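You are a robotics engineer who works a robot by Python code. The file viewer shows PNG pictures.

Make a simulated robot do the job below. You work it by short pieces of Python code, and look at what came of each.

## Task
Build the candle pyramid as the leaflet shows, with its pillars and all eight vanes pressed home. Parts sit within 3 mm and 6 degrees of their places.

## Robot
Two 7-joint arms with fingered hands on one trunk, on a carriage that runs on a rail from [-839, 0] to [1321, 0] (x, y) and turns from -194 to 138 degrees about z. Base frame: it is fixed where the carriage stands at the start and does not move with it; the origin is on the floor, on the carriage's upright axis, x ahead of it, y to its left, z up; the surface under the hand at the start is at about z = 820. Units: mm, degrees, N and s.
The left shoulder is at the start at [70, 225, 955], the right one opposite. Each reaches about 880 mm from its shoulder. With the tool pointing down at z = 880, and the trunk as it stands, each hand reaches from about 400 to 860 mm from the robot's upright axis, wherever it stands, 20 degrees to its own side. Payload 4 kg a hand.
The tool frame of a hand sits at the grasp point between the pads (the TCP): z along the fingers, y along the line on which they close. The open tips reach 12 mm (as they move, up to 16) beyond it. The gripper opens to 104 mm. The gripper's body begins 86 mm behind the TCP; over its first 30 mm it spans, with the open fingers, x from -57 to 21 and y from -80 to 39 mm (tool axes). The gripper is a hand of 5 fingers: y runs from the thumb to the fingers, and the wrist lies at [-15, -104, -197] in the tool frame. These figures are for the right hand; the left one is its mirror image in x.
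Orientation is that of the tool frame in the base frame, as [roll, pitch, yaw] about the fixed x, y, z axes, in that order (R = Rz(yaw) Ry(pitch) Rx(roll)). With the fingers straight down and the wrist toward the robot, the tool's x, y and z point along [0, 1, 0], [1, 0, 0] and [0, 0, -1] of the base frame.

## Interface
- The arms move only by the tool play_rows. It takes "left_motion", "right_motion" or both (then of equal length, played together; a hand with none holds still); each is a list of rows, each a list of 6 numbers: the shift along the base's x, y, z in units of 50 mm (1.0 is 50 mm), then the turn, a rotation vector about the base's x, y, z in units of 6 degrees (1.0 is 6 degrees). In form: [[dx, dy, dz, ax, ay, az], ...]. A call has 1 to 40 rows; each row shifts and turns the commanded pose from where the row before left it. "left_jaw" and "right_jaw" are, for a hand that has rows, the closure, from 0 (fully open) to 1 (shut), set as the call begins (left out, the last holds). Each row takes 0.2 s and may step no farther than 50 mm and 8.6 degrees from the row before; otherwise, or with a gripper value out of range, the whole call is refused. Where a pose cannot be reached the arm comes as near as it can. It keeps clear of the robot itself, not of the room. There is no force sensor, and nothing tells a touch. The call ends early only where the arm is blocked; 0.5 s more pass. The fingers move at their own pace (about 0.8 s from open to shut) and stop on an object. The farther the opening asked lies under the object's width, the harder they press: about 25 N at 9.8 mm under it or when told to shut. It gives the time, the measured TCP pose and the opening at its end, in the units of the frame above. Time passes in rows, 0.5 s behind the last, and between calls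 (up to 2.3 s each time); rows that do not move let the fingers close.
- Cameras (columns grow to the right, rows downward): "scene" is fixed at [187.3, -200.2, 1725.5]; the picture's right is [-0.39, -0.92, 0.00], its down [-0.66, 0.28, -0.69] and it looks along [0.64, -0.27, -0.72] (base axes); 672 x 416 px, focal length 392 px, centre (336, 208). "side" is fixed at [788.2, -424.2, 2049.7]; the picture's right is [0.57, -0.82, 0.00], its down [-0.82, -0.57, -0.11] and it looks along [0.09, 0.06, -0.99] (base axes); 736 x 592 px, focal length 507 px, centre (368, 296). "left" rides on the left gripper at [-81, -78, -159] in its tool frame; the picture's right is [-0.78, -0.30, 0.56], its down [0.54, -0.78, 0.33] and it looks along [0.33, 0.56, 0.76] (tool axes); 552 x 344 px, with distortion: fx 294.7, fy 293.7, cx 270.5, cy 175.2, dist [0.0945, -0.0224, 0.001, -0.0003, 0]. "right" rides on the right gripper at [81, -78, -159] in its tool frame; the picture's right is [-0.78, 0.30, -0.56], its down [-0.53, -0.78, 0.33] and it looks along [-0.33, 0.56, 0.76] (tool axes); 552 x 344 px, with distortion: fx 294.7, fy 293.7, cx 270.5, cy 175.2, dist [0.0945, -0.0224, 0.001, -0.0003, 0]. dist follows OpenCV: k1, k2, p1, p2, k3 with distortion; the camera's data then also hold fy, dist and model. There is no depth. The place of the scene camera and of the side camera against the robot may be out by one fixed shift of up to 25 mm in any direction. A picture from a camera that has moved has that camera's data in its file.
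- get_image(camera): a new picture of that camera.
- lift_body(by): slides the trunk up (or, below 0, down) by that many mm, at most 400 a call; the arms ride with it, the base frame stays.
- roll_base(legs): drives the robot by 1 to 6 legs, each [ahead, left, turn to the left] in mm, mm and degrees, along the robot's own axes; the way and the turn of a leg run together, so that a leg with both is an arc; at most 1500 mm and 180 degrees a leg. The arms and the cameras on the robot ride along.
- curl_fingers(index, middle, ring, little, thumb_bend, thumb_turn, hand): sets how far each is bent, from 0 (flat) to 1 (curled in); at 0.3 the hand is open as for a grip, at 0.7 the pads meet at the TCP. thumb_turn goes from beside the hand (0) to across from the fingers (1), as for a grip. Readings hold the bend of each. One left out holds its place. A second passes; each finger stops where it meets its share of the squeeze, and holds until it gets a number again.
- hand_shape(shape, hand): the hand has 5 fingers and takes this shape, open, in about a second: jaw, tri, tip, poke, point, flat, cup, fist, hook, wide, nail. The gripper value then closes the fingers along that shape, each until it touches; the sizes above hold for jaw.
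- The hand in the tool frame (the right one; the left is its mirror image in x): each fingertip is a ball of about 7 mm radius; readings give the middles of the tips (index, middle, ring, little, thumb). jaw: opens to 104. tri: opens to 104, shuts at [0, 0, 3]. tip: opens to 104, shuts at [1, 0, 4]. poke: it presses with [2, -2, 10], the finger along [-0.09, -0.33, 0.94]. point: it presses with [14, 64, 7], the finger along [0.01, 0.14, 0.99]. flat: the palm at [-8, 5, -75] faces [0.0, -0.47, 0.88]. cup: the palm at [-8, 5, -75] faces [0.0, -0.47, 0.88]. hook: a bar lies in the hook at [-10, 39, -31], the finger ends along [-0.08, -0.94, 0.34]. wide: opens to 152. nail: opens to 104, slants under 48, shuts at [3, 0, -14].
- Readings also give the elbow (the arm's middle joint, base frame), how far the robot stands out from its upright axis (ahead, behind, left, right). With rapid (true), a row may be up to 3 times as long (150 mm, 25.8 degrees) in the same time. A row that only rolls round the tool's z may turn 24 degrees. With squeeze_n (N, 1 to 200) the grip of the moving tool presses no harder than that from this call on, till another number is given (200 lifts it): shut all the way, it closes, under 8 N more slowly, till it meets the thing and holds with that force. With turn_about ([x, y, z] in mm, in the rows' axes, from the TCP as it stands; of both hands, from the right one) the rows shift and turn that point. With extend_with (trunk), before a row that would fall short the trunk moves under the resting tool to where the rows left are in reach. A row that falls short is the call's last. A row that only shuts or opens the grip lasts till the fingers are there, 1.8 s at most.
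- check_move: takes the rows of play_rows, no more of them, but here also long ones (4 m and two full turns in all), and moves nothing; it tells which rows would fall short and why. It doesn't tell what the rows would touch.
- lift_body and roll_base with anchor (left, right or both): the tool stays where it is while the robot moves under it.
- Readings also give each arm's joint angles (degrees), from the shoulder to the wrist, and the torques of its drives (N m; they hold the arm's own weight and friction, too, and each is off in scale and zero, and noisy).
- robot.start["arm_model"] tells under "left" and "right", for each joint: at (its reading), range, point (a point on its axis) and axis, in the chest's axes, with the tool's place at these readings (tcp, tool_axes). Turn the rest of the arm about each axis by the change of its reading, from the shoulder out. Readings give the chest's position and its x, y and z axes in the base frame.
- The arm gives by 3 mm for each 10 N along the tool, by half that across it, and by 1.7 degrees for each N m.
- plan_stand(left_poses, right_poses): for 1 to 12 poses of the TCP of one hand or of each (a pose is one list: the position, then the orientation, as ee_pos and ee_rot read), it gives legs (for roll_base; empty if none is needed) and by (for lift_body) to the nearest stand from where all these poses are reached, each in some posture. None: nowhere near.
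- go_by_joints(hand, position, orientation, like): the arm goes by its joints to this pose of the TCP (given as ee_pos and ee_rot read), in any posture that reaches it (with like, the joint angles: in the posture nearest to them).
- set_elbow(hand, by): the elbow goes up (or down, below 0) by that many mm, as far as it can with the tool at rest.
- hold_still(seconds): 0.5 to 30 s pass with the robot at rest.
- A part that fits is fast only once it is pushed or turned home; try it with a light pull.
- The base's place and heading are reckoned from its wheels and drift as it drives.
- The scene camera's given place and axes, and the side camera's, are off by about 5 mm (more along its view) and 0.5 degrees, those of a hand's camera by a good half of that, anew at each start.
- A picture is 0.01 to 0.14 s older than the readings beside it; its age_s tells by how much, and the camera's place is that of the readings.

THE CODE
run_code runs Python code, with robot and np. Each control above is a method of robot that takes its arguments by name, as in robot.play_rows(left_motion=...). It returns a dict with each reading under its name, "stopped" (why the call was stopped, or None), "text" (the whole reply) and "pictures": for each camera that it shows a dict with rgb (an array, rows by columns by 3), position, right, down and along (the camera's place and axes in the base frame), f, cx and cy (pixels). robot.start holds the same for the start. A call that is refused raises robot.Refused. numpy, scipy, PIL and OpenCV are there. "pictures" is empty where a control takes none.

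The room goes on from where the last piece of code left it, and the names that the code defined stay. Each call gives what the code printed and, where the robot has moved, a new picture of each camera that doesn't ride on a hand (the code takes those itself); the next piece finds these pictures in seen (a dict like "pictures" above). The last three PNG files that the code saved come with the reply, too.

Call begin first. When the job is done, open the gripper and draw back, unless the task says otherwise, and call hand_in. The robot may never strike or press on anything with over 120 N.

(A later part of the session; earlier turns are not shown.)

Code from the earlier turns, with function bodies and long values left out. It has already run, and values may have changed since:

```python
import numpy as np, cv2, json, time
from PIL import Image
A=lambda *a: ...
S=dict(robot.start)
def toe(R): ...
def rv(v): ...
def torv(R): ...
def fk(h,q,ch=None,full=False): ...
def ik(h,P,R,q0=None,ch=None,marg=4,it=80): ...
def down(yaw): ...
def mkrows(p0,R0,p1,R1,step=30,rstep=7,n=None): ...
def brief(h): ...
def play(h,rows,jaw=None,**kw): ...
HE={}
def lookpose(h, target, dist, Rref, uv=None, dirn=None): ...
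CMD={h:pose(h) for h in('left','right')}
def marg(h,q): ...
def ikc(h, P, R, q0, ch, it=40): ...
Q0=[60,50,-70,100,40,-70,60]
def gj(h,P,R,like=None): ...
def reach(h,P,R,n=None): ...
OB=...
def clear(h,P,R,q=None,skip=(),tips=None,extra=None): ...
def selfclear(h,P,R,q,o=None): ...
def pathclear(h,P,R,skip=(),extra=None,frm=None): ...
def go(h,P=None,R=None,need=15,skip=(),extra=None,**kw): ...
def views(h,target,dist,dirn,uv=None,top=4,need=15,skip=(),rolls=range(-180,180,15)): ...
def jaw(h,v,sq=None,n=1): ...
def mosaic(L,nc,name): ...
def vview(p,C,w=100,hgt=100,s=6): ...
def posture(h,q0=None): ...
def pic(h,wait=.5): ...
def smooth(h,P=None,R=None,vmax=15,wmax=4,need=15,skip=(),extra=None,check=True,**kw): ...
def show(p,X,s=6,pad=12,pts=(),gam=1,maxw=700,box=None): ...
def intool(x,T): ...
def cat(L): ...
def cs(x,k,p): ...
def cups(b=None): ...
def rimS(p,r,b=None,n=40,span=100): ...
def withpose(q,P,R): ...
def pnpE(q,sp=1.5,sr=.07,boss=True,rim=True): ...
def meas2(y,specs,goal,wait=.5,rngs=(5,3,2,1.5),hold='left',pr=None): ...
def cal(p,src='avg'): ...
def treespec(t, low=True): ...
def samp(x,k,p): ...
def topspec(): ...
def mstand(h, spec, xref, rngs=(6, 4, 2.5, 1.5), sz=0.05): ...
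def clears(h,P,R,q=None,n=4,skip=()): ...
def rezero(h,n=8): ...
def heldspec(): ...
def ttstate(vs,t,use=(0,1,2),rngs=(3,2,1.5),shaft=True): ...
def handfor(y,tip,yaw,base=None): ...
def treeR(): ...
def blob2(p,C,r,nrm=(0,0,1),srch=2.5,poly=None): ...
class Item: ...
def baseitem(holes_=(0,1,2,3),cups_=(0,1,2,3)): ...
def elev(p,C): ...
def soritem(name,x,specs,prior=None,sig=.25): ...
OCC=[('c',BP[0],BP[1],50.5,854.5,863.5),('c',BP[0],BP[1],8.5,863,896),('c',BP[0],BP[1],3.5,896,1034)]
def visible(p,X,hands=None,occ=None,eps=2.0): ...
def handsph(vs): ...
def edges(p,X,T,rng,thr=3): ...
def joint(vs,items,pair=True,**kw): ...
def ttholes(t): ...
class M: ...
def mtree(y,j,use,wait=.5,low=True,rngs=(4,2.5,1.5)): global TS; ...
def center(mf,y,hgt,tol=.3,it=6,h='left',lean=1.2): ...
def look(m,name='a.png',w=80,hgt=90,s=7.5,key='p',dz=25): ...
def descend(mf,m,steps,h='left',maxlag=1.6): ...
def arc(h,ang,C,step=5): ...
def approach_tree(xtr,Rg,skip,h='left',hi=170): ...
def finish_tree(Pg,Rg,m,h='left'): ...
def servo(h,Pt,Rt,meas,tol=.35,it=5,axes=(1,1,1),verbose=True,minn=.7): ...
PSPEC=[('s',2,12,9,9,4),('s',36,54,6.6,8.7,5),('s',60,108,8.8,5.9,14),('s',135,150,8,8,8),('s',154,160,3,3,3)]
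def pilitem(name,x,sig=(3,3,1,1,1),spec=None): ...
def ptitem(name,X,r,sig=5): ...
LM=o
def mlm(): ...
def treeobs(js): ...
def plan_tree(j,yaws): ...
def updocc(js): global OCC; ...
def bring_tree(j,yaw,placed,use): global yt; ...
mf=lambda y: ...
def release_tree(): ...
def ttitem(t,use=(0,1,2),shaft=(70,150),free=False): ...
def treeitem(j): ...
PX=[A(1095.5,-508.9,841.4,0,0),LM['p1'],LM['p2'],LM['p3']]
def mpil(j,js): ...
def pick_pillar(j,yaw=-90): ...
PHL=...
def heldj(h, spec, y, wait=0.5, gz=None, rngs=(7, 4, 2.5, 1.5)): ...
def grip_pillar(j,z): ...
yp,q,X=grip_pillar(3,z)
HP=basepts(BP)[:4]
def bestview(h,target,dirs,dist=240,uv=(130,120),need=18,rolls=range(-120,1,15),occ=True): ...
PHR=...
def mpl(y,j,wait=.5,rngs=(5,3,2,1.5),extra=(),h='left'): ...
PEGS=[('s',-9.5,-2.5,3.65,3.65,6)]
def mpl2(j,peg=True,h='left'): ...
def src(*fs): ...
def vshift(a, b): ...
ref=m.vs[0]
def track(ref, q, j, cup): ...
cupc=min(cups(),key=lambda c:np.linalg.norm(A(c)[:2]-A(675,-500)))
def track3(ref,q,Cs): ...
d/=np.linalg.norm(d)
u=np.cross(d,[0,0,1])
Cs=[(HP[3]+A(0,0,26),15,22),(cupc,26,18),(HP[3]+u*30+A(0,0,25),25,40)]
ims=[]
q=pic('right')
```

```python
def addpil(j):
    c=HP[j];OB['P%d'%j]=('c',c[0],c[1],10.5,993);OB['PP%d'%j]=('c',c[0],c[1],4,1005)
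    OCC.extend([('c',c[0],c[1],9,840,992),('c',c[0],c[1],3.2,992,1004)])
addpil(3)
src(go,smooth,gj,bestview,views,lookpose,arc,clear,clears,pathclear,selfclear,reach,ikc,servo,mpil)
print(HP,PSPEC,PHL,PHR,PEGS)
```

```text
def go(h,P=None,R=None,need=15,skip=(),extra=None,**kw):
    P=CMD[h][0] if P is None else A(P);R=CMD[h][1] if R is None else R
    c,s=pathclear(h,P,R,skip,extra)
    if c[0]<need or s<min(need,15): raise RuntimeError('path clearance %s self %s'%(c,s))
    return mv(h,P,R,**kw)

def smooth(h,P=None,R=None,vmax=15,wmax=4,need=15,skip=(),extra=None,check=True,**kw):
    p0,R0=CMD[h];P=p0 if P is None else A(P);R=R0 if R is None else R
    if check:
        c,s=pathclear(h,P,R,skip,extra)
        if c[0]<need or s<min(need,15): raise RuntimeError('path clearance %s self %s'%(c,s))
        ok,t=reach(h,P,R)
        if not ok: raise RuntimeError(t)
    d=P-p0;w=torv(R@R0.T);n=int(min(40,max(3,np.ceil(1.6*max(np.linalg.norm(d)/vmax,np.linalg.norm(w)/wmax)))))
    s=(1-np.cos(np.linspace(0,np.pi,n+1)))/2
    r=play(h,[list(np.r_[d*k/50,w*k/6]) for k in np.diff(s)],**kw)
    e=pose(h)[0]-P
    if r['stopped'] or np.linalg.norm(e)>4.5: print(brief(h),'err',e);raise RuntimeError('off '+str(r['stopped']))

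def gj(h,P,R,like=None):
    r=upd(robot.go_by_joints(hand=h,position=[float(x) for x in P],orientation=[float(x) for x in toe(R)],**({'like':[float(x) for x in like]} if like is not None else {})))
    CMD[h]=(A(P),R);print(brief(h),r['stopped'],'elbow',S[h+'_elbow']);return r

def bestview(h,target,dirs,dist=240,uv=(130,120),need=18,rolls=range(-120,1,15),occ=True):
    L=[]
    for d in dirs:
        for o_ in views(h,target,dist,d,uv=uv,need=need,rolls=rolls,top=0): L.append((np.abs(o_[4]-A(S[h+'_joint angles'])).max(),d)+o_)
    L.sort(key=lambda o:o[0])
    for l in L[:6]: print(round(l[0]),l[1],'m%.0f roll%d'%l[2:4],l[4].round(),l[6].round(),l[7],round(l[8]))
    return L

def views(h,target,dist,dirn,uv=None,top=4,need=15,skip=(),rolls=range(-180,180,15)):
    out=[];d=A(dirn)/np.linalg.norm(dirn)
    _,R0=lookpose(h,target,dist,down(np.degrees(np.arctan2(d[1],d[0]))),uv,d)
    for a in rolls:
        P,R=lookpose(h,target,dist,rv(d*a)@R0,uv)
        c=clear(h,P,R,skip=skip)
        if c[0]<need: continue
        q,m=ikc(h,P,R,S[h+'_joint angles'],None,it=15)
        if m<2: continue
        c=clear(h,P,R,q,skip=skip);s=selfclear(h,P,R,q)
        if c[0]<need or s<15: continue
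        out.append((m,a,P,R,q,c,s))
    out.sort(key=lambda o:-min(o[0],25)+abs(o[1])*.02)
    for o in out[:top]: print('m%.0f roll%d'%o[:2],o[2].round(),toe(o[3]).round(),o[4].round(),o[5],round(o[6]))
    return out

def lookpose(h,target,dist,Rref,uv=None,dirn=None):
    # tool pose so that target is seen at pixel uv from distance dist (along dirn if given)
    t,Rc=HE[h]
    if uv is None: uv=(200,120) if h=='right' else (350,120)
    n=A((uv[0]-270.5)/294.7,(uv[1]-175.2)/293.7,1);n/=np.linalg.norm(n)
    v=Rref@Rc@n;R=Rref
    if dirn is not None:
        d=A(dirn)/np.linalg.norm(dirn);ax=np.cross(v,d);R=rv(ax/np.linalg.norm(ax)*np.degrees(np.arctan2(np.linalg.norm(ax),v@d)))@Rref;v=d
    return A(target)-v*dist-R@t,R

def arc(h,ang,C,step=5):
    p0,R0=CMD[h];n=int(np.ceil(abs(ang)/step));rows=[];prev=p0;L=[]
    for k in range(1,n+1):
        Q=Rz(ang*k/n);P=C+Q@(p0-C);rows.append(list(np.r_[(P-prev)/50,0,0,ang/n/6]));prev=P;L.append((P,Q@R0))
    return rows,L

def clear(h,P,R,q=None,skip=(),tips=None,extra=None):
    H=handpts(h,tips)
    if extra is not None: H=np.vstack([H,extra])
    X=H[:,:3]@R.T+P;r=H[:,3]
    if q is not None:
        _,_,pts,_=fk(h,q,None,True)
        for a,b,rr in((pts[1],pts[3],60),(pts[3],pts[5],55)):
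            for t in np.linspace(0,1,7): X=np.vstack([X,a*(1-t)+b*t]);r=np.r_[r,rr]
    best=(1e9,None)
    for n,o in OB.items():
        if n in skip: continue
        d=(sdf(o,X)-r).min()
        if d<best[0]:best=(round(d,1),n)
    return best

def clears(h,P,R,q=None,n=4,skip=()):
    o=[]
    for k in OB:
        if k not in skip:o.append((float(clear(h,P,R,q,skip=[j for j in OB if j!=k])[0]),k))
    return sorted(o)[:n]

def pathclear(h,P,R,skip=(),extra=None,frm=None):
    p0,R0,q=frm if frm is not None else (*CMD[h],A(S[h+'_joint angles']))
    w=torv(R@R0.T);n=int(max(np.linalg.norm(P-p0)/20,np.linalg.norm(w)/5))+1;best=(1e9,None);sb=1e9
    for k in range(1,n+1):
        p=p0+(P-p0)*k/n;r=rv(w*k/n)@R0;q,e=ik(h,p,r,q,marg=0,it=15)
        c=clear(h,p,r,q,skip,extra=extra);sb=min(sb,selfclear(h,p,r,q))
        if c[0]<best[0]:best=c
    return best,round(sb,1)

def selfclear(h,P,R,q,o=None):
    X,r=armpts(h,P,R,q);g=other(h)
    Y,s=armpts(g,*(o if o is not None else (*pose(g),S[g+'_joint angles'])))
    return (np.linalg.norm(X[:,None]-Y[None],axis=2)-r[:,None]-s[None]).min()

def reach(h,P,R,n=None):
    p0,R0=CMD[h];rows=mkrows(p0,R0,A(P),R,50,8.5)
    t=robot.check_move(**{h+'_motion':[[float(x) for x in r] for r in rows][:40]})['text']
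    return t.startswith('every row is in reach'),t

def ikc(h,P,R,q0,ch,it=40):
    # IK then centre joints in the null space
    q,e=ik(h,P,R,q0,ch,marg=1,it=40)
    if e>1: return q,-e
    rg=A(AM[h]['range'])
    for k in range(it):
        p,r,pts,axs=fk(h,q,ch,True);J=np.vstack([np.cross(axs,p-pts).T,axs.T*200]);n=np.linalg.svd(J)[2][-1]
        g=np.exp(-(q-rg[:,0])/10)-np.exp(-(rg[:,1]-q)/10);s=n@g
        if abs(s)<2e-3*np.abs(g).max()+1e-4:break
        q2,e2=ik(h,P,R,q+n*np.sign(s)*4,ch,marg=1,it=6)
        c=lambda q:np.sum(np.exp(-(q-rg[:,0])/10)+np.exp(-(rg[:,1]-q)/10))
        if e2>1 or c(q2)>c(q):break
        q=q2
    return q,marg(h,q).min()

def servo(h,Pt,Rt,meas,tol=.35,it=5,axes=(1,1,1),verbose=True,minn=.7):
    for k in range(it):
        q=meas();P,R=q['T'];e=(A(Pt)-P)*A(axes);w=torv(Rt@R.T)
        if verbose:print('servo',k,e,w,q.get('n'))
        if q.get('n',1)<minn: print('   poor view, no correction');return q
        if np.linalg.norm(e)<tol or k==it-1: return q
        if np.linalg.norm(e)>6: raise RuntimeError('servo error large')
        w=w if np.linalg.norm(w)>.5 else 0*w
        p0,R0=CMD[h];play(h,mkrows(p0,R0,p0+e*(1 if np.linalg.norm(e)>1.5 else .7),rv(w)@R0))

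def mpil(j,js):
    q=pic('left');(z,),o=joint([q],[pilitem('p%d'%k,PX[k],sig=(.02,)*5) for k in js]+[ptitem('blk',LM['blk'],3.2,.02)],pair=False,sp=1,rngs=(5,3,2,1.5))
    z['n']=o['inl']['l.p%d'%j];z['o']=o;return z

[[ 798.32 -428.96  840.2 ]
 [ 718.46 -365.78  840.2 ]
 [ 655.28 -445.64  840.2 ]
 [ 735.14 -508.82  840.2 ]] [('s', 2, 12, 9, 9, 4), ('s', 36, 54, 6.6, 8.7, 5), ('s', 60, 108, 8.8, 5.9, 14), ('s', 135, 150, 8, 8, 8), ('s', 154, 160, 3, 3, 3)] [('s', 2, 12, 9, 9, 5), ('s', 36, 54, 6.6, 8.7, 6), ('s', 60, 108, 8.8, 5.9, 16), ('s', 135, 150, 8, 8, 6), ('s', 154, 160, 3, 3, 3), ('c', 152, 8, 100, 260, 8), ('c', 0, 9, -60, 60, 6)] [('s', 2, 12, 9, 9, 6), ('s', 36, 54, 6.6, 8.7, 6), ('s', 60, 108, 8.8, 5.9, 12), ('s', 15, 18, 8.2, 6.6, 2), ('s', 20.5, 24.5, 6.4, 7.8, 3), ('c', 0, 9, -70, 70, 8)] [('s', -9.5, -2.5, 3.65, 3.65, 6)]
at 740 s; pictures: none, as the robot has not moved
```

```python
smooth('left',A(CMD['left'][0][0],CMD['left'][0][1],1120),vmax=20,need=8)
smooth('left',A(1189,-505,1120),down(-90),vmax=40,need=12)
print(brief('left'))
def dirv(az,el): return (-np.cos(np.radians(az))*np.cos(np.radians(el)),-np.sin(np.radians(az))*np.cos(np.radians(el)),-np.sin(np.radians(el)))
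L=bestview('right',HP[0]+A(0,0,15),[dirv(a,e) for a in(115,125,133) for e in(22,28)],dist=260)
print(PX)
```

```text
left pos [1189.6 -504.2 1120.4] rot [-180.     0.2   -0.1] gap 33.8 q [ 85.  82. -87. 119.  64. -60.  44.]
62 (np.float64(0.632337868290975), np.float64(-0.6780993441189507), np.float64(-0.374606593415912)) m15 roll-90 [ 755. -403.  984.] [ -6.  48. -45. 129.  -7. -14. -52.] (np.float64(19.8), 'shaft') 380
63 (np.float64(0.632337868290975), np.float64(-0.6780993441189507), np.float64(-0.374606593415912)) m14 roll-105 [ 774. -385.  984.] [ -4.  48. -52. 130. -14. -17. -61.] (np.float64(45.8), 'shaft') 374
66 (np.float64(0.632337868290975), np.float64(-0.6780993441189507), np.float64(-0.374606593415912)) m14 roll-120 [ 791. -365.  978.] [ -2.  48. -59. 130. -21. -20. -69.] (np.float64(64.6), 'treetops') 374
71 (np.float64(0.6021688103509187), np.float64(-0.6457469903731126), np.float64(-0.4694715627858908)) m13 roll-90 [ 764. -412.  989.] [ -1.  46. -47. 131.   8. -25. -63.] (np.float64(18.5), 'shaft') 365
71 (np.float64(0.5318108111446446), np.float64(-0.759504549900131), np.float64(-0.374606593415912)) m13 roll-105 [ 781. -382.  984.] [ -9.  41. -51. 131. -26. -25. -54.] (np.float64(52.9), 'shaft') 365
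71 (np.float64(0.5318108111446446), np.float64(-0.759504549900131), np.float64(-0.374606593415912)) m14 roll-90 [ 759. -397.  984.] [-15.  39. -40. 130. -15. -20. -52.] (np.float64(28.1), 'shaft') 373
[array([1095.5, -508.9,  841.4,    0. ,    0. ]), array([1142.68, -509.05,  841.41,    0.05,    0.05]), array([1189.54, -509.21,  841.51,    0.02,    0.09]), array([1237.07, -509.35,  841.49,   -0.3 ,    0.29])]
at 745 s; pictures: scene, side
```

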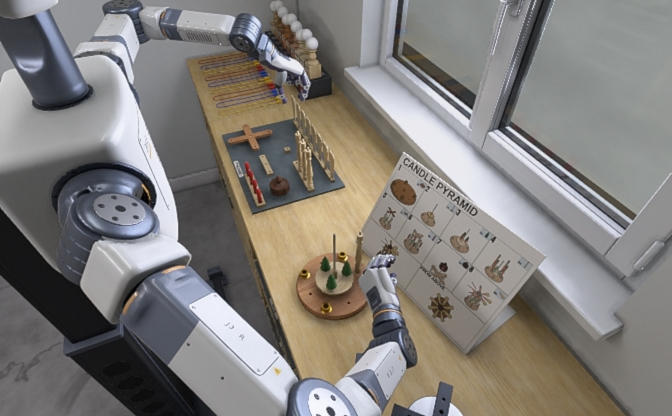

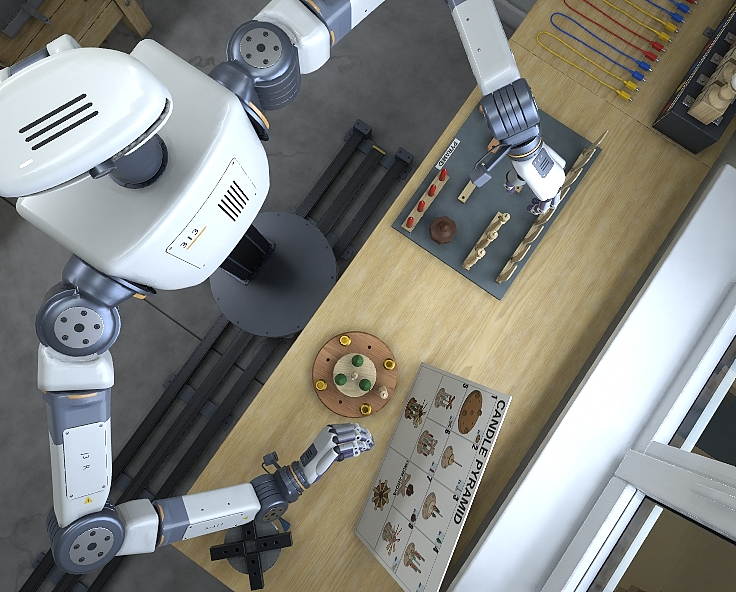

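```python
yp=np.r_[-1,-1,145,0,0,-1.]
def leftposes(j,yaws):
    out={}
    for yaw in yaws:
        P,R=handfor(yp,HP[j]+A(0,0,-3),yaw);q,mg=ikc('left',P,R,Q0['left'],None,it=30)
        cam=P+R@HE['left'][0];d=cam-HP[j]
        print(yaw,P.round(),q.round(),round(mg),clears('left',P,R,q,3),'cam az',np.degrees(np.arctan2(d[1],d[0])).round());out[yaw]=(P,R,q)
    return out
LP=leftposes(0,(-90,-110,-125,-150,-170))
def pairview(h,target,dirs,dists,o,uvs=((130,120),),rolls=range(-150,1,15),need=18,sneed=25,top=8):
    L=[]
    for az,el in dirs:
        for dist in dists:
            for uv in uvs:
                for mg,roll,P,R,q,c,s in views(h,target,dist,dirv(az,el),uv=uv,need=need,rolls=rolls,top=0):
                    s2=selfclear(h,P,R,q,o)
                    if s2>=sneed and mg>6: L.append((np.abs(q-A(S[h+'_joint angles'])).max(),(az,el,dist,uv),mg,roll,P,R,q,c,s2))
    L.sort(key=lambda o:o[1][2]-min(o[2],15)*2-min(o[8],50)*.5+o[0]*.2)
    for l in L[:top]: print(round(l[0]),l[1],'m%.0f roll%d'%l[2:4],l[4].round(),l[6].round(),l[7],round(l[8]))
    return L
L=pairview('right',HP[0]+A(0,0,15),[(a,e) for a in(120,133) for e in(20,27)],(240,280,320),LP[-150])
```

```text
Traceback (most recent call last):
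  File "code117", line 9, in <module>
    LP=leftposes(0,(-90,-110,-125,-150,-170))
  File "code117", line 5, in leftposes
    P,R=handfor(yp,HP[j]+A(0,0,-3),yaw);q,mg=ikc('left',P,R,Q0['left'],None,it=30)
                                                            ~~^^^^^^^^
TypeError: list indices must be integers or slices, not str
at 745 s; pictures: none, as the robot has not moved
```

```python
print(Q0);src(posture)
def leftposes(j,yaws,dz=-3):
    out={}
    for yaw in yaws:
        P,R=handfor(yp,HP[j]+A(0,0,dz),yaw);q,mg=ikc('left',P,R,S['left_joint angles'],None,it=30)
        cam=P+R@HE['left'][0];d=cam-HP[j]
        print(yaw,P.round(),q.round(),round(mg),clears('left',P,R,q,3),'cam az',np.degrees(np.arctan2(d[1],d[0])).round());out[yaw]=(P,R,q)
    return out
LP=leftposes(0,(-90,-110,-125,-150,-170))
def pairview(h,target,dirs,dists,o,uvs=((130,120),),rolls=range(-150,1,15),need=18,sneed=25,top=8):
    L=[]
    for az,el in dirs:
        for dist in dists:
            for uv in uvs:
                for mg,roll,P,R,q,c,s in views(h,target,dist,dirv(az,el),uv=uv,need=need,rolls=rolls,top=0):
                    s2=selfclear(h,P,R,q,o)
                    if s2>=sneed and mg>6: L.append((np.abs(q-A(S[h+'_joint angles'])).max(),(az,el,dist,uv),mg,roll,P,R,q,c,s2))
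    L.sort(key=lambda o:o[1][2]-min(o[2],15)*2-min(o[8],50)*.5+o[0]*.2)
    for l in L[:top]: print(round(l[0]),l[1],'m%.0f roll%d'%l[2:4],l[4].round(),l[6].round(),l[7],round(l[8]))
    return L
L=pairview('right',HP[0]+A(0,0,15),[(a,e) for a in(120,133) for e in(20,27)],(240,280,320),LP[-150])
```

```text
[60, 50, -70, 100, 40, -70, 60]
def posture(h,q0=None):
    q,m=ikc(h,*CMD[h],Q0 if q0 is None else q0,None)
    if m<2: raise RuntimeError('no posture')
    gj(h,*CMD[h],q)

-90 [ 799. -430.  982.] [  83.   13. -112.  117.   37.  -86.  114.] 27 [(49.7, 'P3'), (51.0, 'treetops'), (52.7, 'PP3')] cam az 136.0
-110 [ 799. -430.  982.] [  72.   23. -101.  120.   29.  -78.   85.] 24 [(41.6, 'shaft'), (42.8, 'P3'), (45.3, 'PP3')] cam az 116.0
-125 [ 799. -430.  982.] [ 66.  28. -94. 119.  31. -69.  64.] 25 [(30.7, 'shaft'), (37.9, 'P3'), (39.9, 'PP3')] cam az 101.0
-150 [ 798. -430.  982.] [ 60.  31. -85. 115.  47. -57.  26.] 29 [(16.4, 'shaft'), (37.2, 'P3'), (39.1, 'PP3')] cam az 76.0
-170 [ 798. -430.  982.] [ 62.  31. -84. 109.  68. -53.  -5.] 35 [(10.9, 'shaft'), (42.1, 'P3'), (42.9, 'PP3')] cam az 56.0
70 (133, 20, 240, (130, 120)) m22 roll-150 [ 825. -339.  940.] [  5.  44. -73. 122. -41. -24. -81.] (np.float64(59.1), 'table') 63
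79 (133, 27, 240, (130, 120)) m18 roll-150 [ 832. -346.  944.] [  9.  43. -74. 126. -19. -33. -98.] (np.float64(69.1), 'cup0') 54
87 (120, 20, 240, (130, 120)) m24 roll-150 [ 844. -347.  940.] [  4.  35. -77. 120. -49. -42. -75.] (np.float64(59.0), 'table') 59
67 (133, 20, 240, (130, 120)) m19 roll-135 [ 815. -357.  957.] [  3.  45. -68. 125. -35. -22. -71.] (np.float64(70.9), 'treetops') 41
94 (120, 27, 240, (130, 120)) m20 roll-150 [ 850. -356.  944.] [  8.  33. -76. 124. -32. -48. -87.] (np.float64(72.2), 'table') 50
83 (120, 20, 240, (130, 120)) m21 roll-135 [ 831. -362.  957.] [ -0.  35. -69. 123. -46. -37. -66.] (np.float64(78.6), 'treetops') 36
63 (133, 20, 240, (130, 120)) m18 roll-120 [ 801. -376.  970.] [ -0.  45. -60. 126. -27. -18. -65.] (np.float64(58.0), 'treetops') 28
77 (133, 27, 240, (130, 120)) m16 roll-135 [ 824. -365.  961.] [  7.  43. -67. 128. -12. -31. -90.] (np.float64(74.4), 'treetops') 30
at 745 s; pictures: none, as the robot has not moved
```

```python
L=pairview('right',HP[0]+A(0,0,15),[(a,e) for a in(128,135) for e in(21,26)],(230,250),LP[-125],rolls=range(-165,-100,15))
c=L[0];Pn,Rn,qn=c[4],c[5],c[6]
print(toe(Rn))
p0,R0=CMD['right']
w1=p0+A(-40,30,120);print(pathclear('right',w1,R0),reach('right',w1,R0)[0])
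w2=Pn+A(0,40,170)
q2,mg=ikc('right',w2,Rn,qn,None);print(q2,mg,clear('right',w2,Rn,q2))
print(pathclear('right',Pn,Rn,frm=(w2,Rn,q2)))
q1,e=ik('right',w1,R0,A(S['right_joint angles']));print(q1)
def jpath(h,qa,qb,n=20,extra=None):
    best=(1e9,None);sb=1e9;zs=[]
    for t in np.linspace(0,1,n):
        q=A(qa)*(1-t)+A(qb)*t;P,R=fk(h,q,None)[:2];c=clear(h,P,R,q,extra=extra);sb=min(sb,selfclear(h,P,R,q));zs.append(P[2])
        if c[0]<best[0]:best=c
    return best,round(sb),round(min(zs))
print(jpath('right',q1,q2),pathclear('right',w2,Rn,frm=(w1,R0,q1)))
```

```text
68 (135, 21, 230, (130, 120)) m23 roll-150 [ 829. -346.  937.] [  7.  44. -73. 121. -33. -23. -87.] (np.float64(57.2), 'table') 51
71 (135, 21, 230, (130, 120)) m26 roll-165 [ 833. -330.  915.] [  8.  44. -78. 118. -40. -25. -94.] (np.float64(32.5), 'table') 77
77 (128, 21, 230, (130, 120)) m23 roll-150 [ 839. -350.  937.] [  6.  39. -75. 121. -40. -32. -81.] (np.float64(57.2), 'table') 50
79 (128, 21, 230, (130, 120)) m26 roll-165 [ 845. -335.  915.] [  6.  39. -78. 118. -44. -34. -93.] (np.float64(32.5), 'table') 76
80 (135, 26, 230, (130, 120)) m22 roll-165 [ 837. -334.  919.] [  14.   44.  -82.  122.  -27.  -32. -103.] (np.float64(42.2), 'table') 73
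75 (135, 26, 230, (130, 120)) m20 roll-150 [ 834. -351.  939.] [ 11.  43. -75. 124. -19. -30. -97.] (np.float64(63.6), 'cup0') 47
85 (128, 26, 230, (130, 120)) m23 roll-165 [ 848. -339.  919.] [   9.   38.  -79.  121.  -31.  -39. -101.] (np.float64(42.2), 'table') 72
83 (128, 26, 230, (130, 120)) m21 roll-150 [ 844. -356.  939.] [  8.  38. -74. 123. -26. -37. -92.] (np.float64(66.0), 'table') 46
[ -80.37   32.82 -140.19]
((np.float64(47.0), 'chuck'), np.float64(493.3)) True
[ 13.23  47.59 -78.34 143.   -30.76 -36.69 -90.46] -42.58926547266811 (np.float64(165.5), 'shaft')
((np.float64(57.2), 'table'), np.float64(311.2))
[  70.     77.79 -103.52  105.     15.38   41.57   -8.27]
((np.float64(-5.6), 'shaft'), 306, 985) ((np.float64(45.6), 'shaft'), np.float64(302.7))
at 745 s; pictures: scene, side
```

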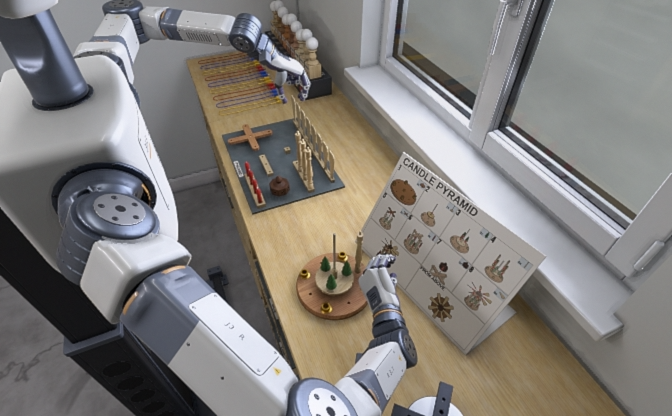

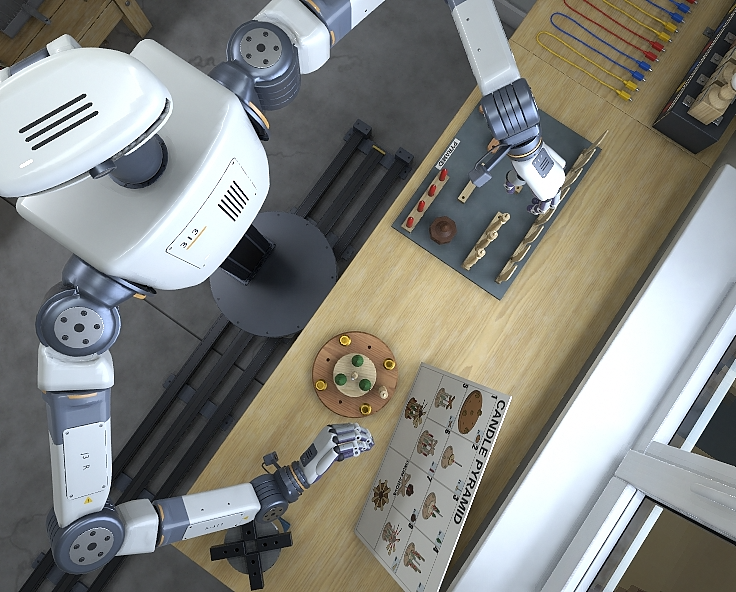

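```python
import time
def legev(h,a,P,R,extra=None,skip=(),need=0):
    p0,R0,q=a;w=torv(R@R0.T);n=int(max(np.linalg.norm(P-p0)/22,np.linalg.norm(w)/6))+1;best=1e9;mg=1e9
    for k in range(1,n+1):
        p=p0+(P-p0)*k/n;r=rv(w*k/n)@R0;q,e=ik(h,p,r,q,marg=3,it=15)
        if e>1: return -1,q,-1
        best=min(best,clear(h,p,r,q,skip,extra=extra)[0],selfclear(h,p,r,q));mg=min(mg,marg(h,q).min())
        if best<need: return best,q,mg
    return best,q,mg
def routeok(h,W):
    p0,R0=CMD[h];rows=[]
    for P,R in W:
        rows+=mkrows(p0,R0,P,R,100,20);p0,R0=P,R
    t=robot.check_move(**{h+'_motion':[[float(x) for x in r] for r in rows]})['text'];return t.startswith('every row is in reach'),t
def plan(h,P,R,need=30,extra=None,skip=(),tmax=25,seed=0,want=5):
    rng=np.random.default_rng(seed);p0,R0=CMD[h];q0=A(S[h+'_joint angles']);P=A(P);w=torv(R@R0.T);t0=time.time();out=[]
    nd=min(need,clear(h,p0,R0,q0,skip,extra=extra)[0]-1,clear(h,P,R,None,skip,extra=extra)[0]-1);k=0
    while time.time()-t0<tmax and len(out)<want:
        nw=0 if k==0 else (1 if k%2 else 2);k+=1;ts=[.5] if nw==1 else ([rng.uniform(0,.4),rng.uniform(.6,1)] if nw==2 else [])
        W=[(p0+(P-p0)*t+rng.normal(0,60,3)+A(0,20,50),rv(w*np.clip(t+rng.normal(0,.15),0,1))@R0) for t in ts]+[(P,R)]
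        a=(p0,R0,q0);best=1e9;L=0
        for Pk,Rk in W:
            c,q,mg=legev(h,a,Pk,Rk,extra,skip,nd);best=min(best,c);L+=np.linalg.norm(Pk-a[0]);a=(Pk,Rk,q)
            if best<nd: break
        if best>=nd:
            out.append((L-3*min(best,60),best,W,q))
            if nw==0 and routeok(h,W)[0]: return W
    out.sort(key=lambda o:o[0])
    for o in out:
        ok,t=routeok(h,o[2])
        if ok: print('plan',k,'clear',round(o[1]),[w[0].round().tolist() for w in o[2]],o[3].round());return o[2]
    raise RuntimeError('no plan %d %d'%(k,len(out)))
def travel(h,P,R,vmax=30,wmax=6,**kw):
    W=plan(h,P,R,**kw)
    for Pk,Rk in W: smooth(h,Pk,Rk,vmax=vmax,wmax=wmax,check=False)
    print(brief(h),clear(h,P,R,A(S[h+'_joint angles']),kw.get('skip',())))
W=plan('right',Pn,Rn,need=40)
```

```text
plan 71 clear 45 [[653.0, -334.0, 1023.0], [829.0, -346.0, 937.0]] [ -21.   28.  -39.  121.   30.  -22. -169.]
at 745 s; pictures: scene, side
```

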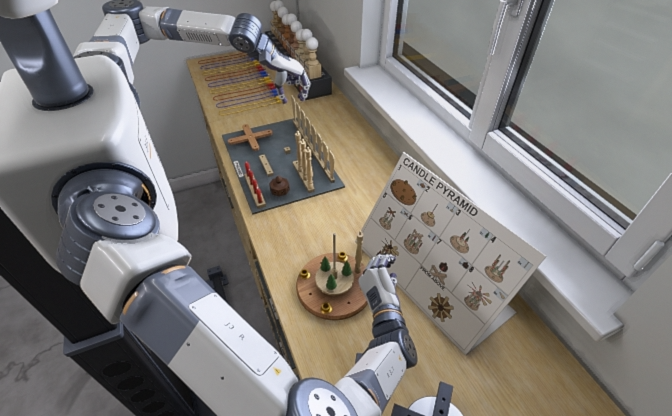

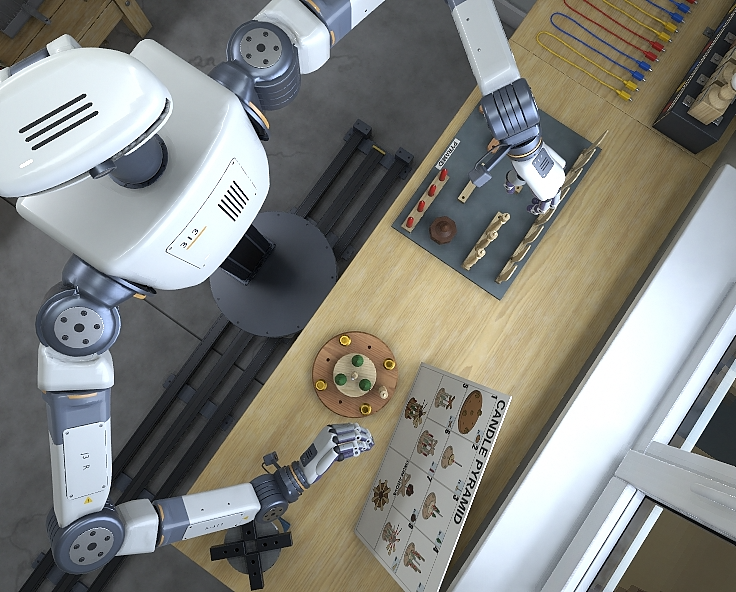

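```python
for Pk,Rk in W:
    smooth('right',Pk,Rk,vmax=25,wmax=5,check=False);print(brief('right'),S['right_elbow'])
q=pnpE(pic('right'));print(q['dx'],q['js'],q['sd'])
Image.fromarray(q['rgb']).resize((1104,688),Image.LANCZOS).save('a.png')
```

```text
right pos [ 652.9 -332.8 1022.3] rot [-127.8   74.1  171.8] gap 9.4 q [ 31.  87. -90. 133.  35.  22. -90.] [259.5, -96.2, 1295.2]
right pos [ 828.3 -344.8  938.3] rot [ -80.2   33.  -140. ] gap 9.4 q [ -11.   37.  -52.  122.    2.  -18. -132.] [403.8, -32.3, 1051.0]
[ 0.94  1.85  0.4   0.01 -0.02  0.02] ([0], [0, 7]) [0.49 0.42 0.3  0.06 0.07 0.07]
at 753 s; pictures: scene, side, a.png
```

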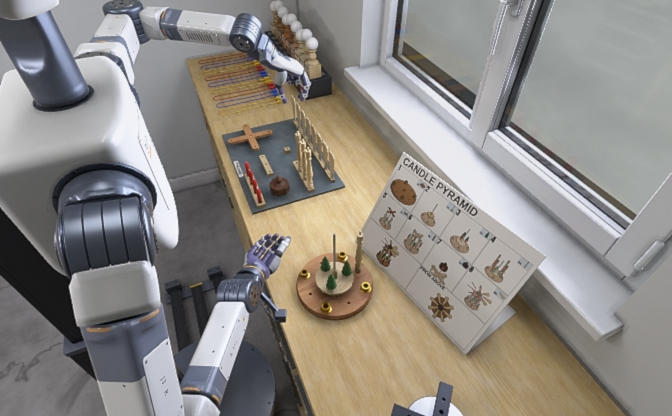

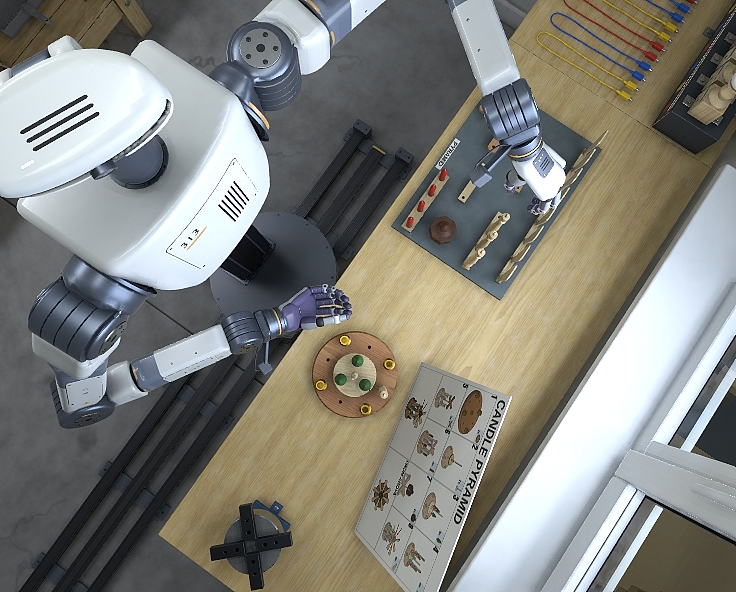

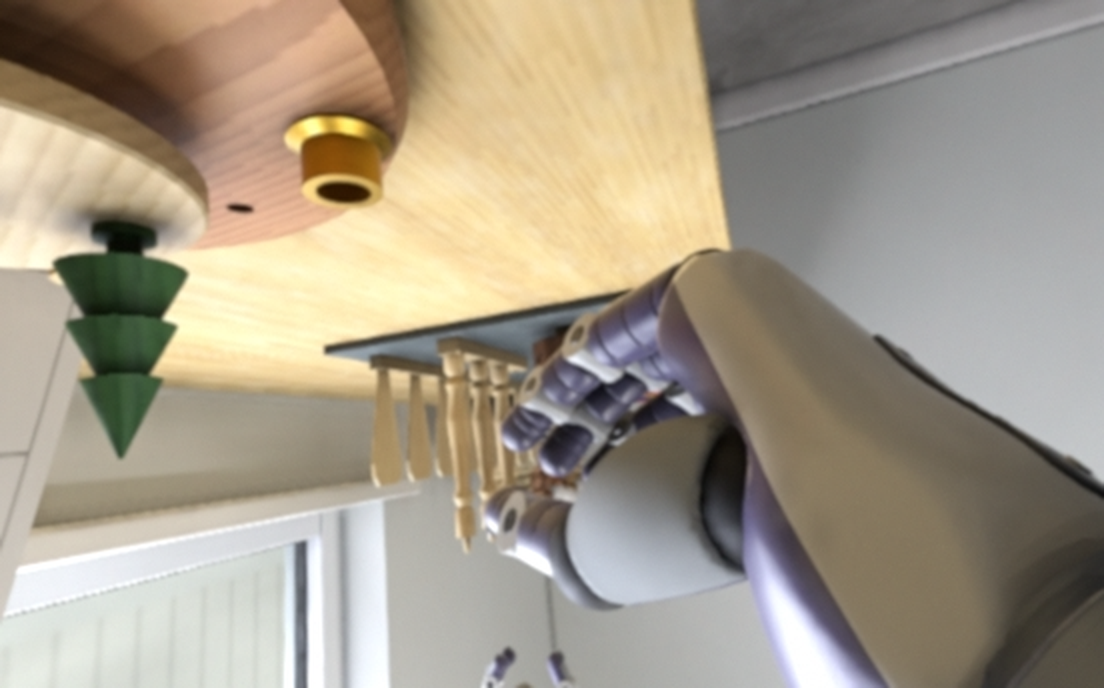

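```python
z,Pg=pick_pillar(2)
print(z['T'][0]-Pg,z['n'])
Image.fromarray(show(z,z['o']['X'][0]['p2'],pad=90)).save('a.png')
```

```text
0 [-0.31  8.75 -0.02  0.78 -6.02]
1 [ 0.57 -0.39  0.01 -0.13  0.12]
2 [ 0.33  0.24  0.02 -0.04 -0.21]
((np.float64(28.9), 'p1'), np.float64(310.4))
servo 0 [-1.98 -1.32  0.9 ] [-0.03 -0.19  0.01] 0.64
servo 1 [ 0.79 -0.02 -0.04] [-0.01 -0.21  0.05] 0.62
servo 0 [-0.03  0.25 -0.8 ] [-0.08 -0.25  0.14] 0.62
servo 1 [ 0.89 -0.12  0.54] [-0.13 -0.25  0.06] 0.72
servo 2 [-0.44 -0.59 -0.59] [-0.12 -0.26  0.14] 0.59
servo 3 [-0.02  0.28 -0.9 ] [-0.08 -0.27  0.18] 0.64
[ 0.02 -0.28  0.9 ] 0.64
at 764 s; pictures: scene, side, a.png
```

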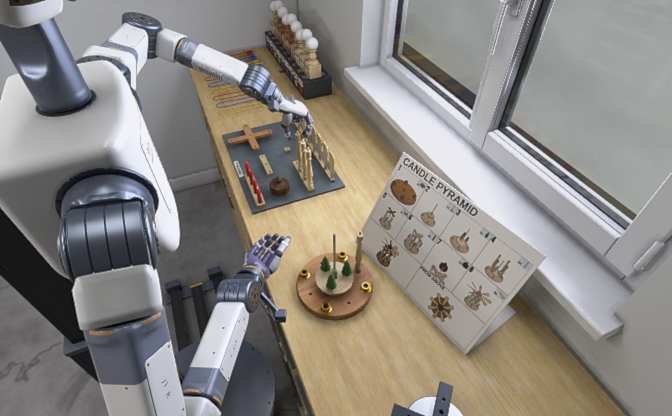

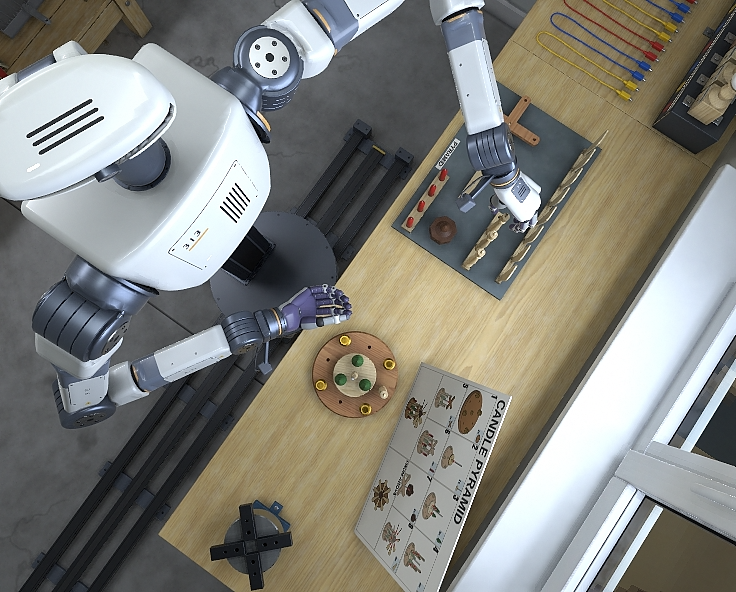

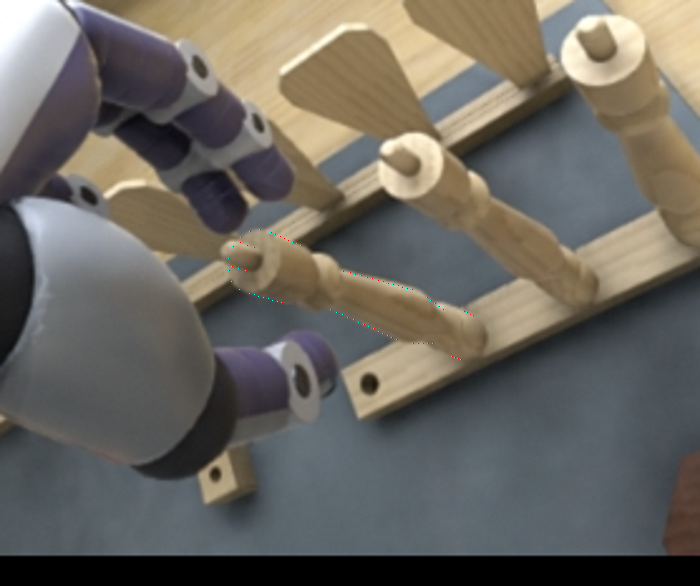

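```python
PX[0]=A(LM['p0']).copy();print(PX[0])
yp,q,X=grip_pillar(2,z)
Image.fromarray(show(q,X,pad=90)).save('a.png')
```

```text
Traceback (most recent call last):
  File "code123", line 1, in <module>
    PX[0]=A(LM['p0']).copy();print(PX[0])
            ~~^^^^^^
KeyError: 'p0'
at 764 s; pictures: none, as the robot has not moved
```

```python
print(LM)
PX[0]=A(1095.5,-508.9,841.4,0,0.)
yp,q,X=grip_pillar(2,z)
Image.fromarray(show(q,X,pad=90)).save('a.png')
```

```text
.47, -513.92,  908.79],
       [1149.29, -513.79,  912.48],
       [1149.11, -513.66,  916.17],
       [1148.93, -513.52,  919.87],
       [1148.76, -513.39,  923.56],
       [1148.58, -513.26,  927.25],
       [1148.4 , -513.13,  930.94],
       [1148.22, -512.99,  934.64],
       [1148.04, -512.86,  938.33],
       [1147.86, -512.73,  942.02],
       [1147.68, -512.59,  945.71],
       [1147.5 , -512.46,  949.41],
       [1135.58, -503.85,  901.41],
       [1135.77, -503.98,  905.1 ],
       [1135.95, -504.11,  908.79],
       [1136.13, -504.24,  912.48],
       [1136.31, -504.37,  916.18],
       [1136.5 , -504.5 ,  919.87],
       [1136.68, -504.63,  923.56],
       [1136.86, -504.76,  927.25],
       [1137.04, -504.89,  930.95],
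       [1137.22, -505.02,  934.64],
       [1137.41, -505.14,  938.33],
       [1137.59, -505.27,  942.02],
       [1137.77, -505.4 ,  945.71],
       [1137.95, -505.53,  949.41],
       [1148.22, -514.81,  976.41],
       [1148.22, -514.81,  978.55],
       [1148.22, -514.81,  980.69],
       [1148.23, -514.81,  982.84],
       [1148.23, -514.81,  984.98],
       [1148.23, -514.8 ,  987.12],
       [1148.23, -514.8 ,  989.26],
       [1148.23, -514.8 ,  991.41],
       [1135.5 , -505.58,  976.41],
       [1135.5 , -505.58,  978.55],
       [1135.5 , -505.58,  980.69],
       [1135.5 , -505.58,  982.84],
       [1135.51, -505.58,  984.98],
       [1135.51, -505.57,  987.12],
       [1135.51, -505.57,  989.26],
       [1135.51, -505.57,  991.41],
       [1145.05, -510.9 ,  995.41],
       [1145.05, -510.9 ,  998.41],
       [1145.05, -510.9 , 1001.41],
       [1140.2 , -507.39,  995.41],
       [1140.21, -507.38,  998.41],
       [1140.21, -507.38, 1001.41],
       [1149.94, -512.48,  993.4 ],
       [1150.74, -509.41,  993.4 ],
       [1150.28, -506.27,  993.4 ],
       [1148.64, -503.56,  993.4 ],
       [1146.07, -501.7 ,  993.4 ],
       [1142.98, -500.98,  993.4 ],
       [1139.86, -501.51,  993.4 ],
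       [1137.19, -503.22,  993.41]]), 'p2': array([[1192.5 , -517.71,  843.52],
       [1192.5 , -517.71,  846.85],
       [1192.5 , -517.7 ,  850.19],
       [1192.5 , -517.7 ,  853.52],
       [1184.76, -501.59,  843.51],
       [1184.76, -501.58,  846.84],
       [1184.76, -501.58,  850.18],
       [1184.76, -501.58,  853.51],
       [1190.28, -515.74,  877.52],
       [1190.34, -516.26,  882.02],
       [1190.4 , -516.77,  886.52],
       [1190.46, -517.29,  891.02],
       [1190.52, -517.81,  895.52],
       [1184.89, -504.51,  877.51],
       [1184.52, -504.13,  882.01],
       [1184.15, -503.75,  886.51],
       [1183.78, -503.38,  891.01],
       [1183.41, -503.  ,  895.51],
       [1193.36, -517.09,  901.52],
       [1193.27, -516.89,  905.21],
       [1193.17, -516.68,  908.9 ],
       [1193.07, -516.48,  912.6 ],
       [1192.98, -516.27,  916.29],
       [1192.88, -516.07,  919.98],
       [1192.79, -515.87,  923.67],
       [1192.69, -515.66,  927.37],
       [1192.6 , -515.46,  931.06],
       [1192.5 , -515.25,  934.75],
       [1192.41, -515.05,  938.44],
       [1192.31, -514.84,  942.13],
       [1192.21, -514.64,  945.83],
       [1192.12, -514.43,  949.52],
       [1185.75, -501.22,  901.51],
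       [1185.85, -501.42,  905.2 ],
       [1185.94, -501.62,  908.89],
       [1186.04, -501.82,  912.59],
       [1186.14, -502.02,  916.28],
       [1186.24, -502.21,  919.97],
       [1186.33, -502.41,  923.66],
       [1186.43, -502.61,  927.36],
       [1186.53, -502.81,  931.05],
       [1186.63, -503.  ,  934.74],
       [1186.72, -503.2 ,  938.43],
       [1186.82, -503.4 ,  942.13],
       [1186.92, -503.6 ,  945.82],
       [1187.01, -503.8 ,  949.51],
       [1192.29, -516.61,  976.52],
       [1192.29, -516.61,  978.66],
       [1192.3 , -516.61,  980.81],
       [1192.3 , -516.61,  982.95],
       [1192.3 , -516.61,  985.09],
       [1192.3 , -516.6 ,  987.23],
       [1192.3 , -516.6 ,  989.38],
       [1192.3 , -516.6 ,  991.52],
       [1185.41, -502.26,  976.51],
       [1185.41, -502.26,  978.65],
       [1185.41, -502.26,  980.79],
       [1185.41, -502.26,  982.94],
       [1185.41, -502.25,  985.08],
       [1185.41, -502.25,  987.22],
       [1185.41, -502.25,  989.37],
       [1185.41, -502.25,  991.51],
       [1190.77, -511.82,  995.52],
       [1190.77, -511.82,  998.52],
       [1190.78, -511.82, 1001.52],
       [1188.18, -506.42,  995.51],
       [1188.18, -506.42,  998.51],
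       [1188.18, -506.41, 1001.51],
       [1194.24, -515.58,  993.52],
       [1196.4 , -513.26,  993.52],
       [1197.49, -510.28,  993.51],
       [1197.33, -507.11,  993.51],
       [1195.96, -504.25,  993.51],
       [1193.59, -502.15,  993.51],
       [1190.59, -501.14,  993.51],
       [1187.42, -501.37,  993.51]]), 'p3': array([[1238.76, -518.28,  843.5 ],
       [1238.74, -518.27,  846.83],
       [1238.73, -518.26,  850.17],
       [1238.72, -518.25,  853.5 ],
       [1233.72, -501.05,  843.43],
       [1233.71, -501.04,  846.77],
       [1233.7 , -501.03,  850.1 ],
       [1233.68, -501.02,  853.43],
       [1237.2 , -515.97,  877.49],
       [1237.22, -516.48,  881.99],
       [1237.24, -516.99,  886.49],
       [1237.26, -517.5 ,  890.99],
       [1237.28, -518.01,  895.49],
       [1233.58, -503.59,  877.44],
       [1233.31, -503.12,  881.94],
       [1233.05, -502.64,  886.43],
       [1232.78, -502.17,  890.93],
       [1232.51, -501.7 ,  895.43],
       [1239.13, -517.76,  901.5 ],
       [1239.05, -517.54,  905.19],
       [1238.98, -517.31,  908.88],
       [1238.9 , -517.09,  912.57],
       [1238.83, -516.86,  916.26],
       [1238.75, -516.64,  919.96],
       [1238.68, -516.41,  923.65],
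       [1238.6 , -516.19,  927.34],
       [1238.52, -515.96,  931.03],
       [1238.45, -515.74,  934.72],
       [1238.37, -515.51,  938.41],
       [1238.3 , -515.29,  942.1 ],
       [1238.22, -515.07,  945.8 ],
       [1238.15, -514.84,  949.49],
       [1234.19, -500.87,  901.43],
       [1234.24, -501.07,  905.13],
       [1234.29, -501.28,  908.82],
       [1234.34, -501.48,  912.51],
       [1234.39, -501.68,  916.21],
       [1234.44, -501.89,  919.9 ],
       [1234.49, -502.09,  923.59],
       [1234.54, -502.29,  927.29],
       [1234.59, -502.5 ,  930.98],
       [1234.64, -502.7 ,  934.67],
       [1234.69, -502.9 ,  938.36],
       [1234.74, -503.11,  942.06],
       [1234.79, -503.31,  945.75],
       [1234.83, -503.52,  949.44],
       [1238.14, -516.91,  976.49],
       [1238.13, -516.9 ,  978.64],
       [1238.12, -516.9 ,  980.78],
       [1238.11, -516.89,  982.92],
       [1238.1 , -516.89,  985.07],
       [1238.1 , -516.88,  987.21],
       [1238.09, -516.87,  989.35],
       [1238.08, -516.87,  991.49],
       [1233.66, -501.58,  976.43],
       [1233.65, -501.58,  978.58],
       [1233.64, -501.57,  980.72],
       [1233.63, -501.57,  982.86],
       [1233.63, -501.56,  985.01],
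       [1233.62, -501.55,  987.15],
       [1233.61, -501.55,  989.29],
       [1233.6 , -501.54,  991.43],
       [1237.1 , -511.95,  995.48],
       [1237.09, -511.94,  998.48],
       [1237.08, -511.93, 1001.48],
       [1235.41, -506.19,  995.45],
       [1235.4 , -506.18,  998.45],
       [1235.39, -506.17, 1001.45],
       [1239.88, -516.23,  993.5 ],
       [1242.38, -514.29,  993.5 ],
       [1243.94, -511.52,  993.5 ],
       [1244.3 , -508.38,  993.49],
       [1243.41, -505.33,  993.48],
       [1241.41, -502.87,  993.47],
       [1238.61, -501.39,  993.45],
       [1235.46, -501.1 ,  993.44]])}]}
768.5 [ -0.94  -0.88 138.16] [  -1.2    0.4 -100. ] {'l.p': 0.74} 9.1 [ -8.9  10.9   3.1   8.9  11.1   4.2  -0.4 -11.9   3.4]
771.5 [ -4.61  -2.38 138.34] [   1.4    1.7 -100. ] {'l.p': 0.72} 8.7 [ -8.9  10.9   3.1   8.9  11.1   4.2  -0.4 -11.9   3.4]
772.5 [ -4.18  -2.29 138.45] [   1.2    1.6 -100. ] {'l.p': 0.72} 8.8 [ -8.9  10.9   3.1   8.7   9.6   3.7   0.  -11.2   2.4]
773.5 [ -2.39  -2.11 138.23] [  -1.7   -0.1 -100. ] {'l.p': 0.69} 9.2 [ -8.9  10.9   3.1   9.8  10.5   3.    0.  -11.7   1.8]
at 773 s; pictures: scene, side, a.png
```

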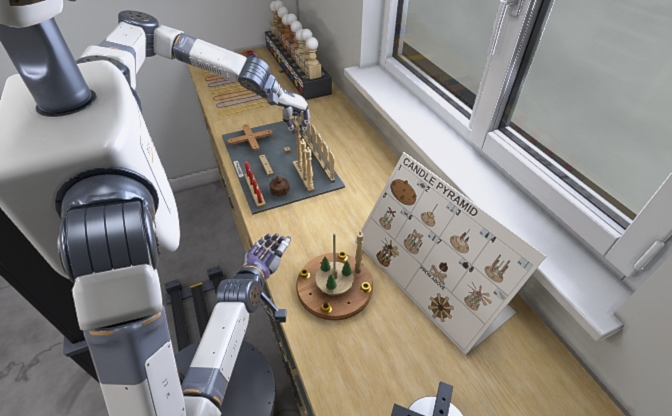

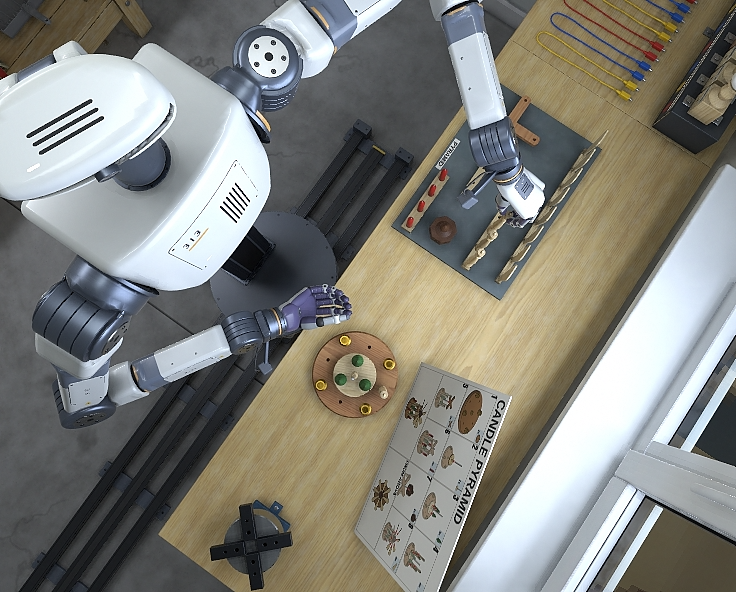

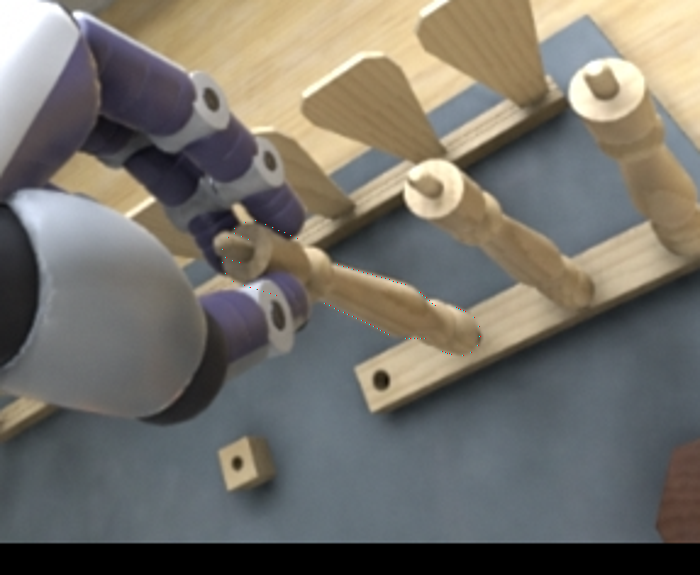

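```python
yp=np.r_[-3,-1,145.5,0,0,-1.]
PILX=A([[-2,-1,z_,11] for z_ in range(10,160,15)]).astype(float)
def carry_pillar(jr,j,yaw,h0=45):
    for k in('p%d'%jr,'pp%d'%jr): OB.pop(k,None)
    p=CMD['left'][0];smooth('left',A(p[0],p[1],1190),vmax=14,check=False)
    P,R=handfor(yp,HP[j]+A(0,0,h0),yaw)
    smooth('left',A(P[0],P[1],1215),R,vmax=22,wmax=3,extra=PILX,need=12)
    print(brief('left'),pathclear('left',P,R,extra=PILX))
    smooth('left',P,R,vmax=14,extra=PILX,need=8)
    return mpl(yp,j,rngs=(9,6,3,2,1.5))
m=carry_pillar(2,0,-125);look(m,hgt=130,s=5,dz=20)
```

```text
left pos [ 801.9 -430.4 1215.5] rot [180.   -0.2 -35. ] gap 8.2 q [ 99.  28. -81. 124.  72. -79.  63.] ((np.float64(13.8), 'trees'), np.float64(91.9))
e [ 2.72  5.45 48.59] tip [2.82 5.96] lean [-0.94 -4.68] inl 0.65 0.8 ([0], 0.32) ([0, 1, 2], 0.2) y [ -3.89  -5.07 143.97] gap 8.2
at 789 s; pictures: scene, side, a.png
```

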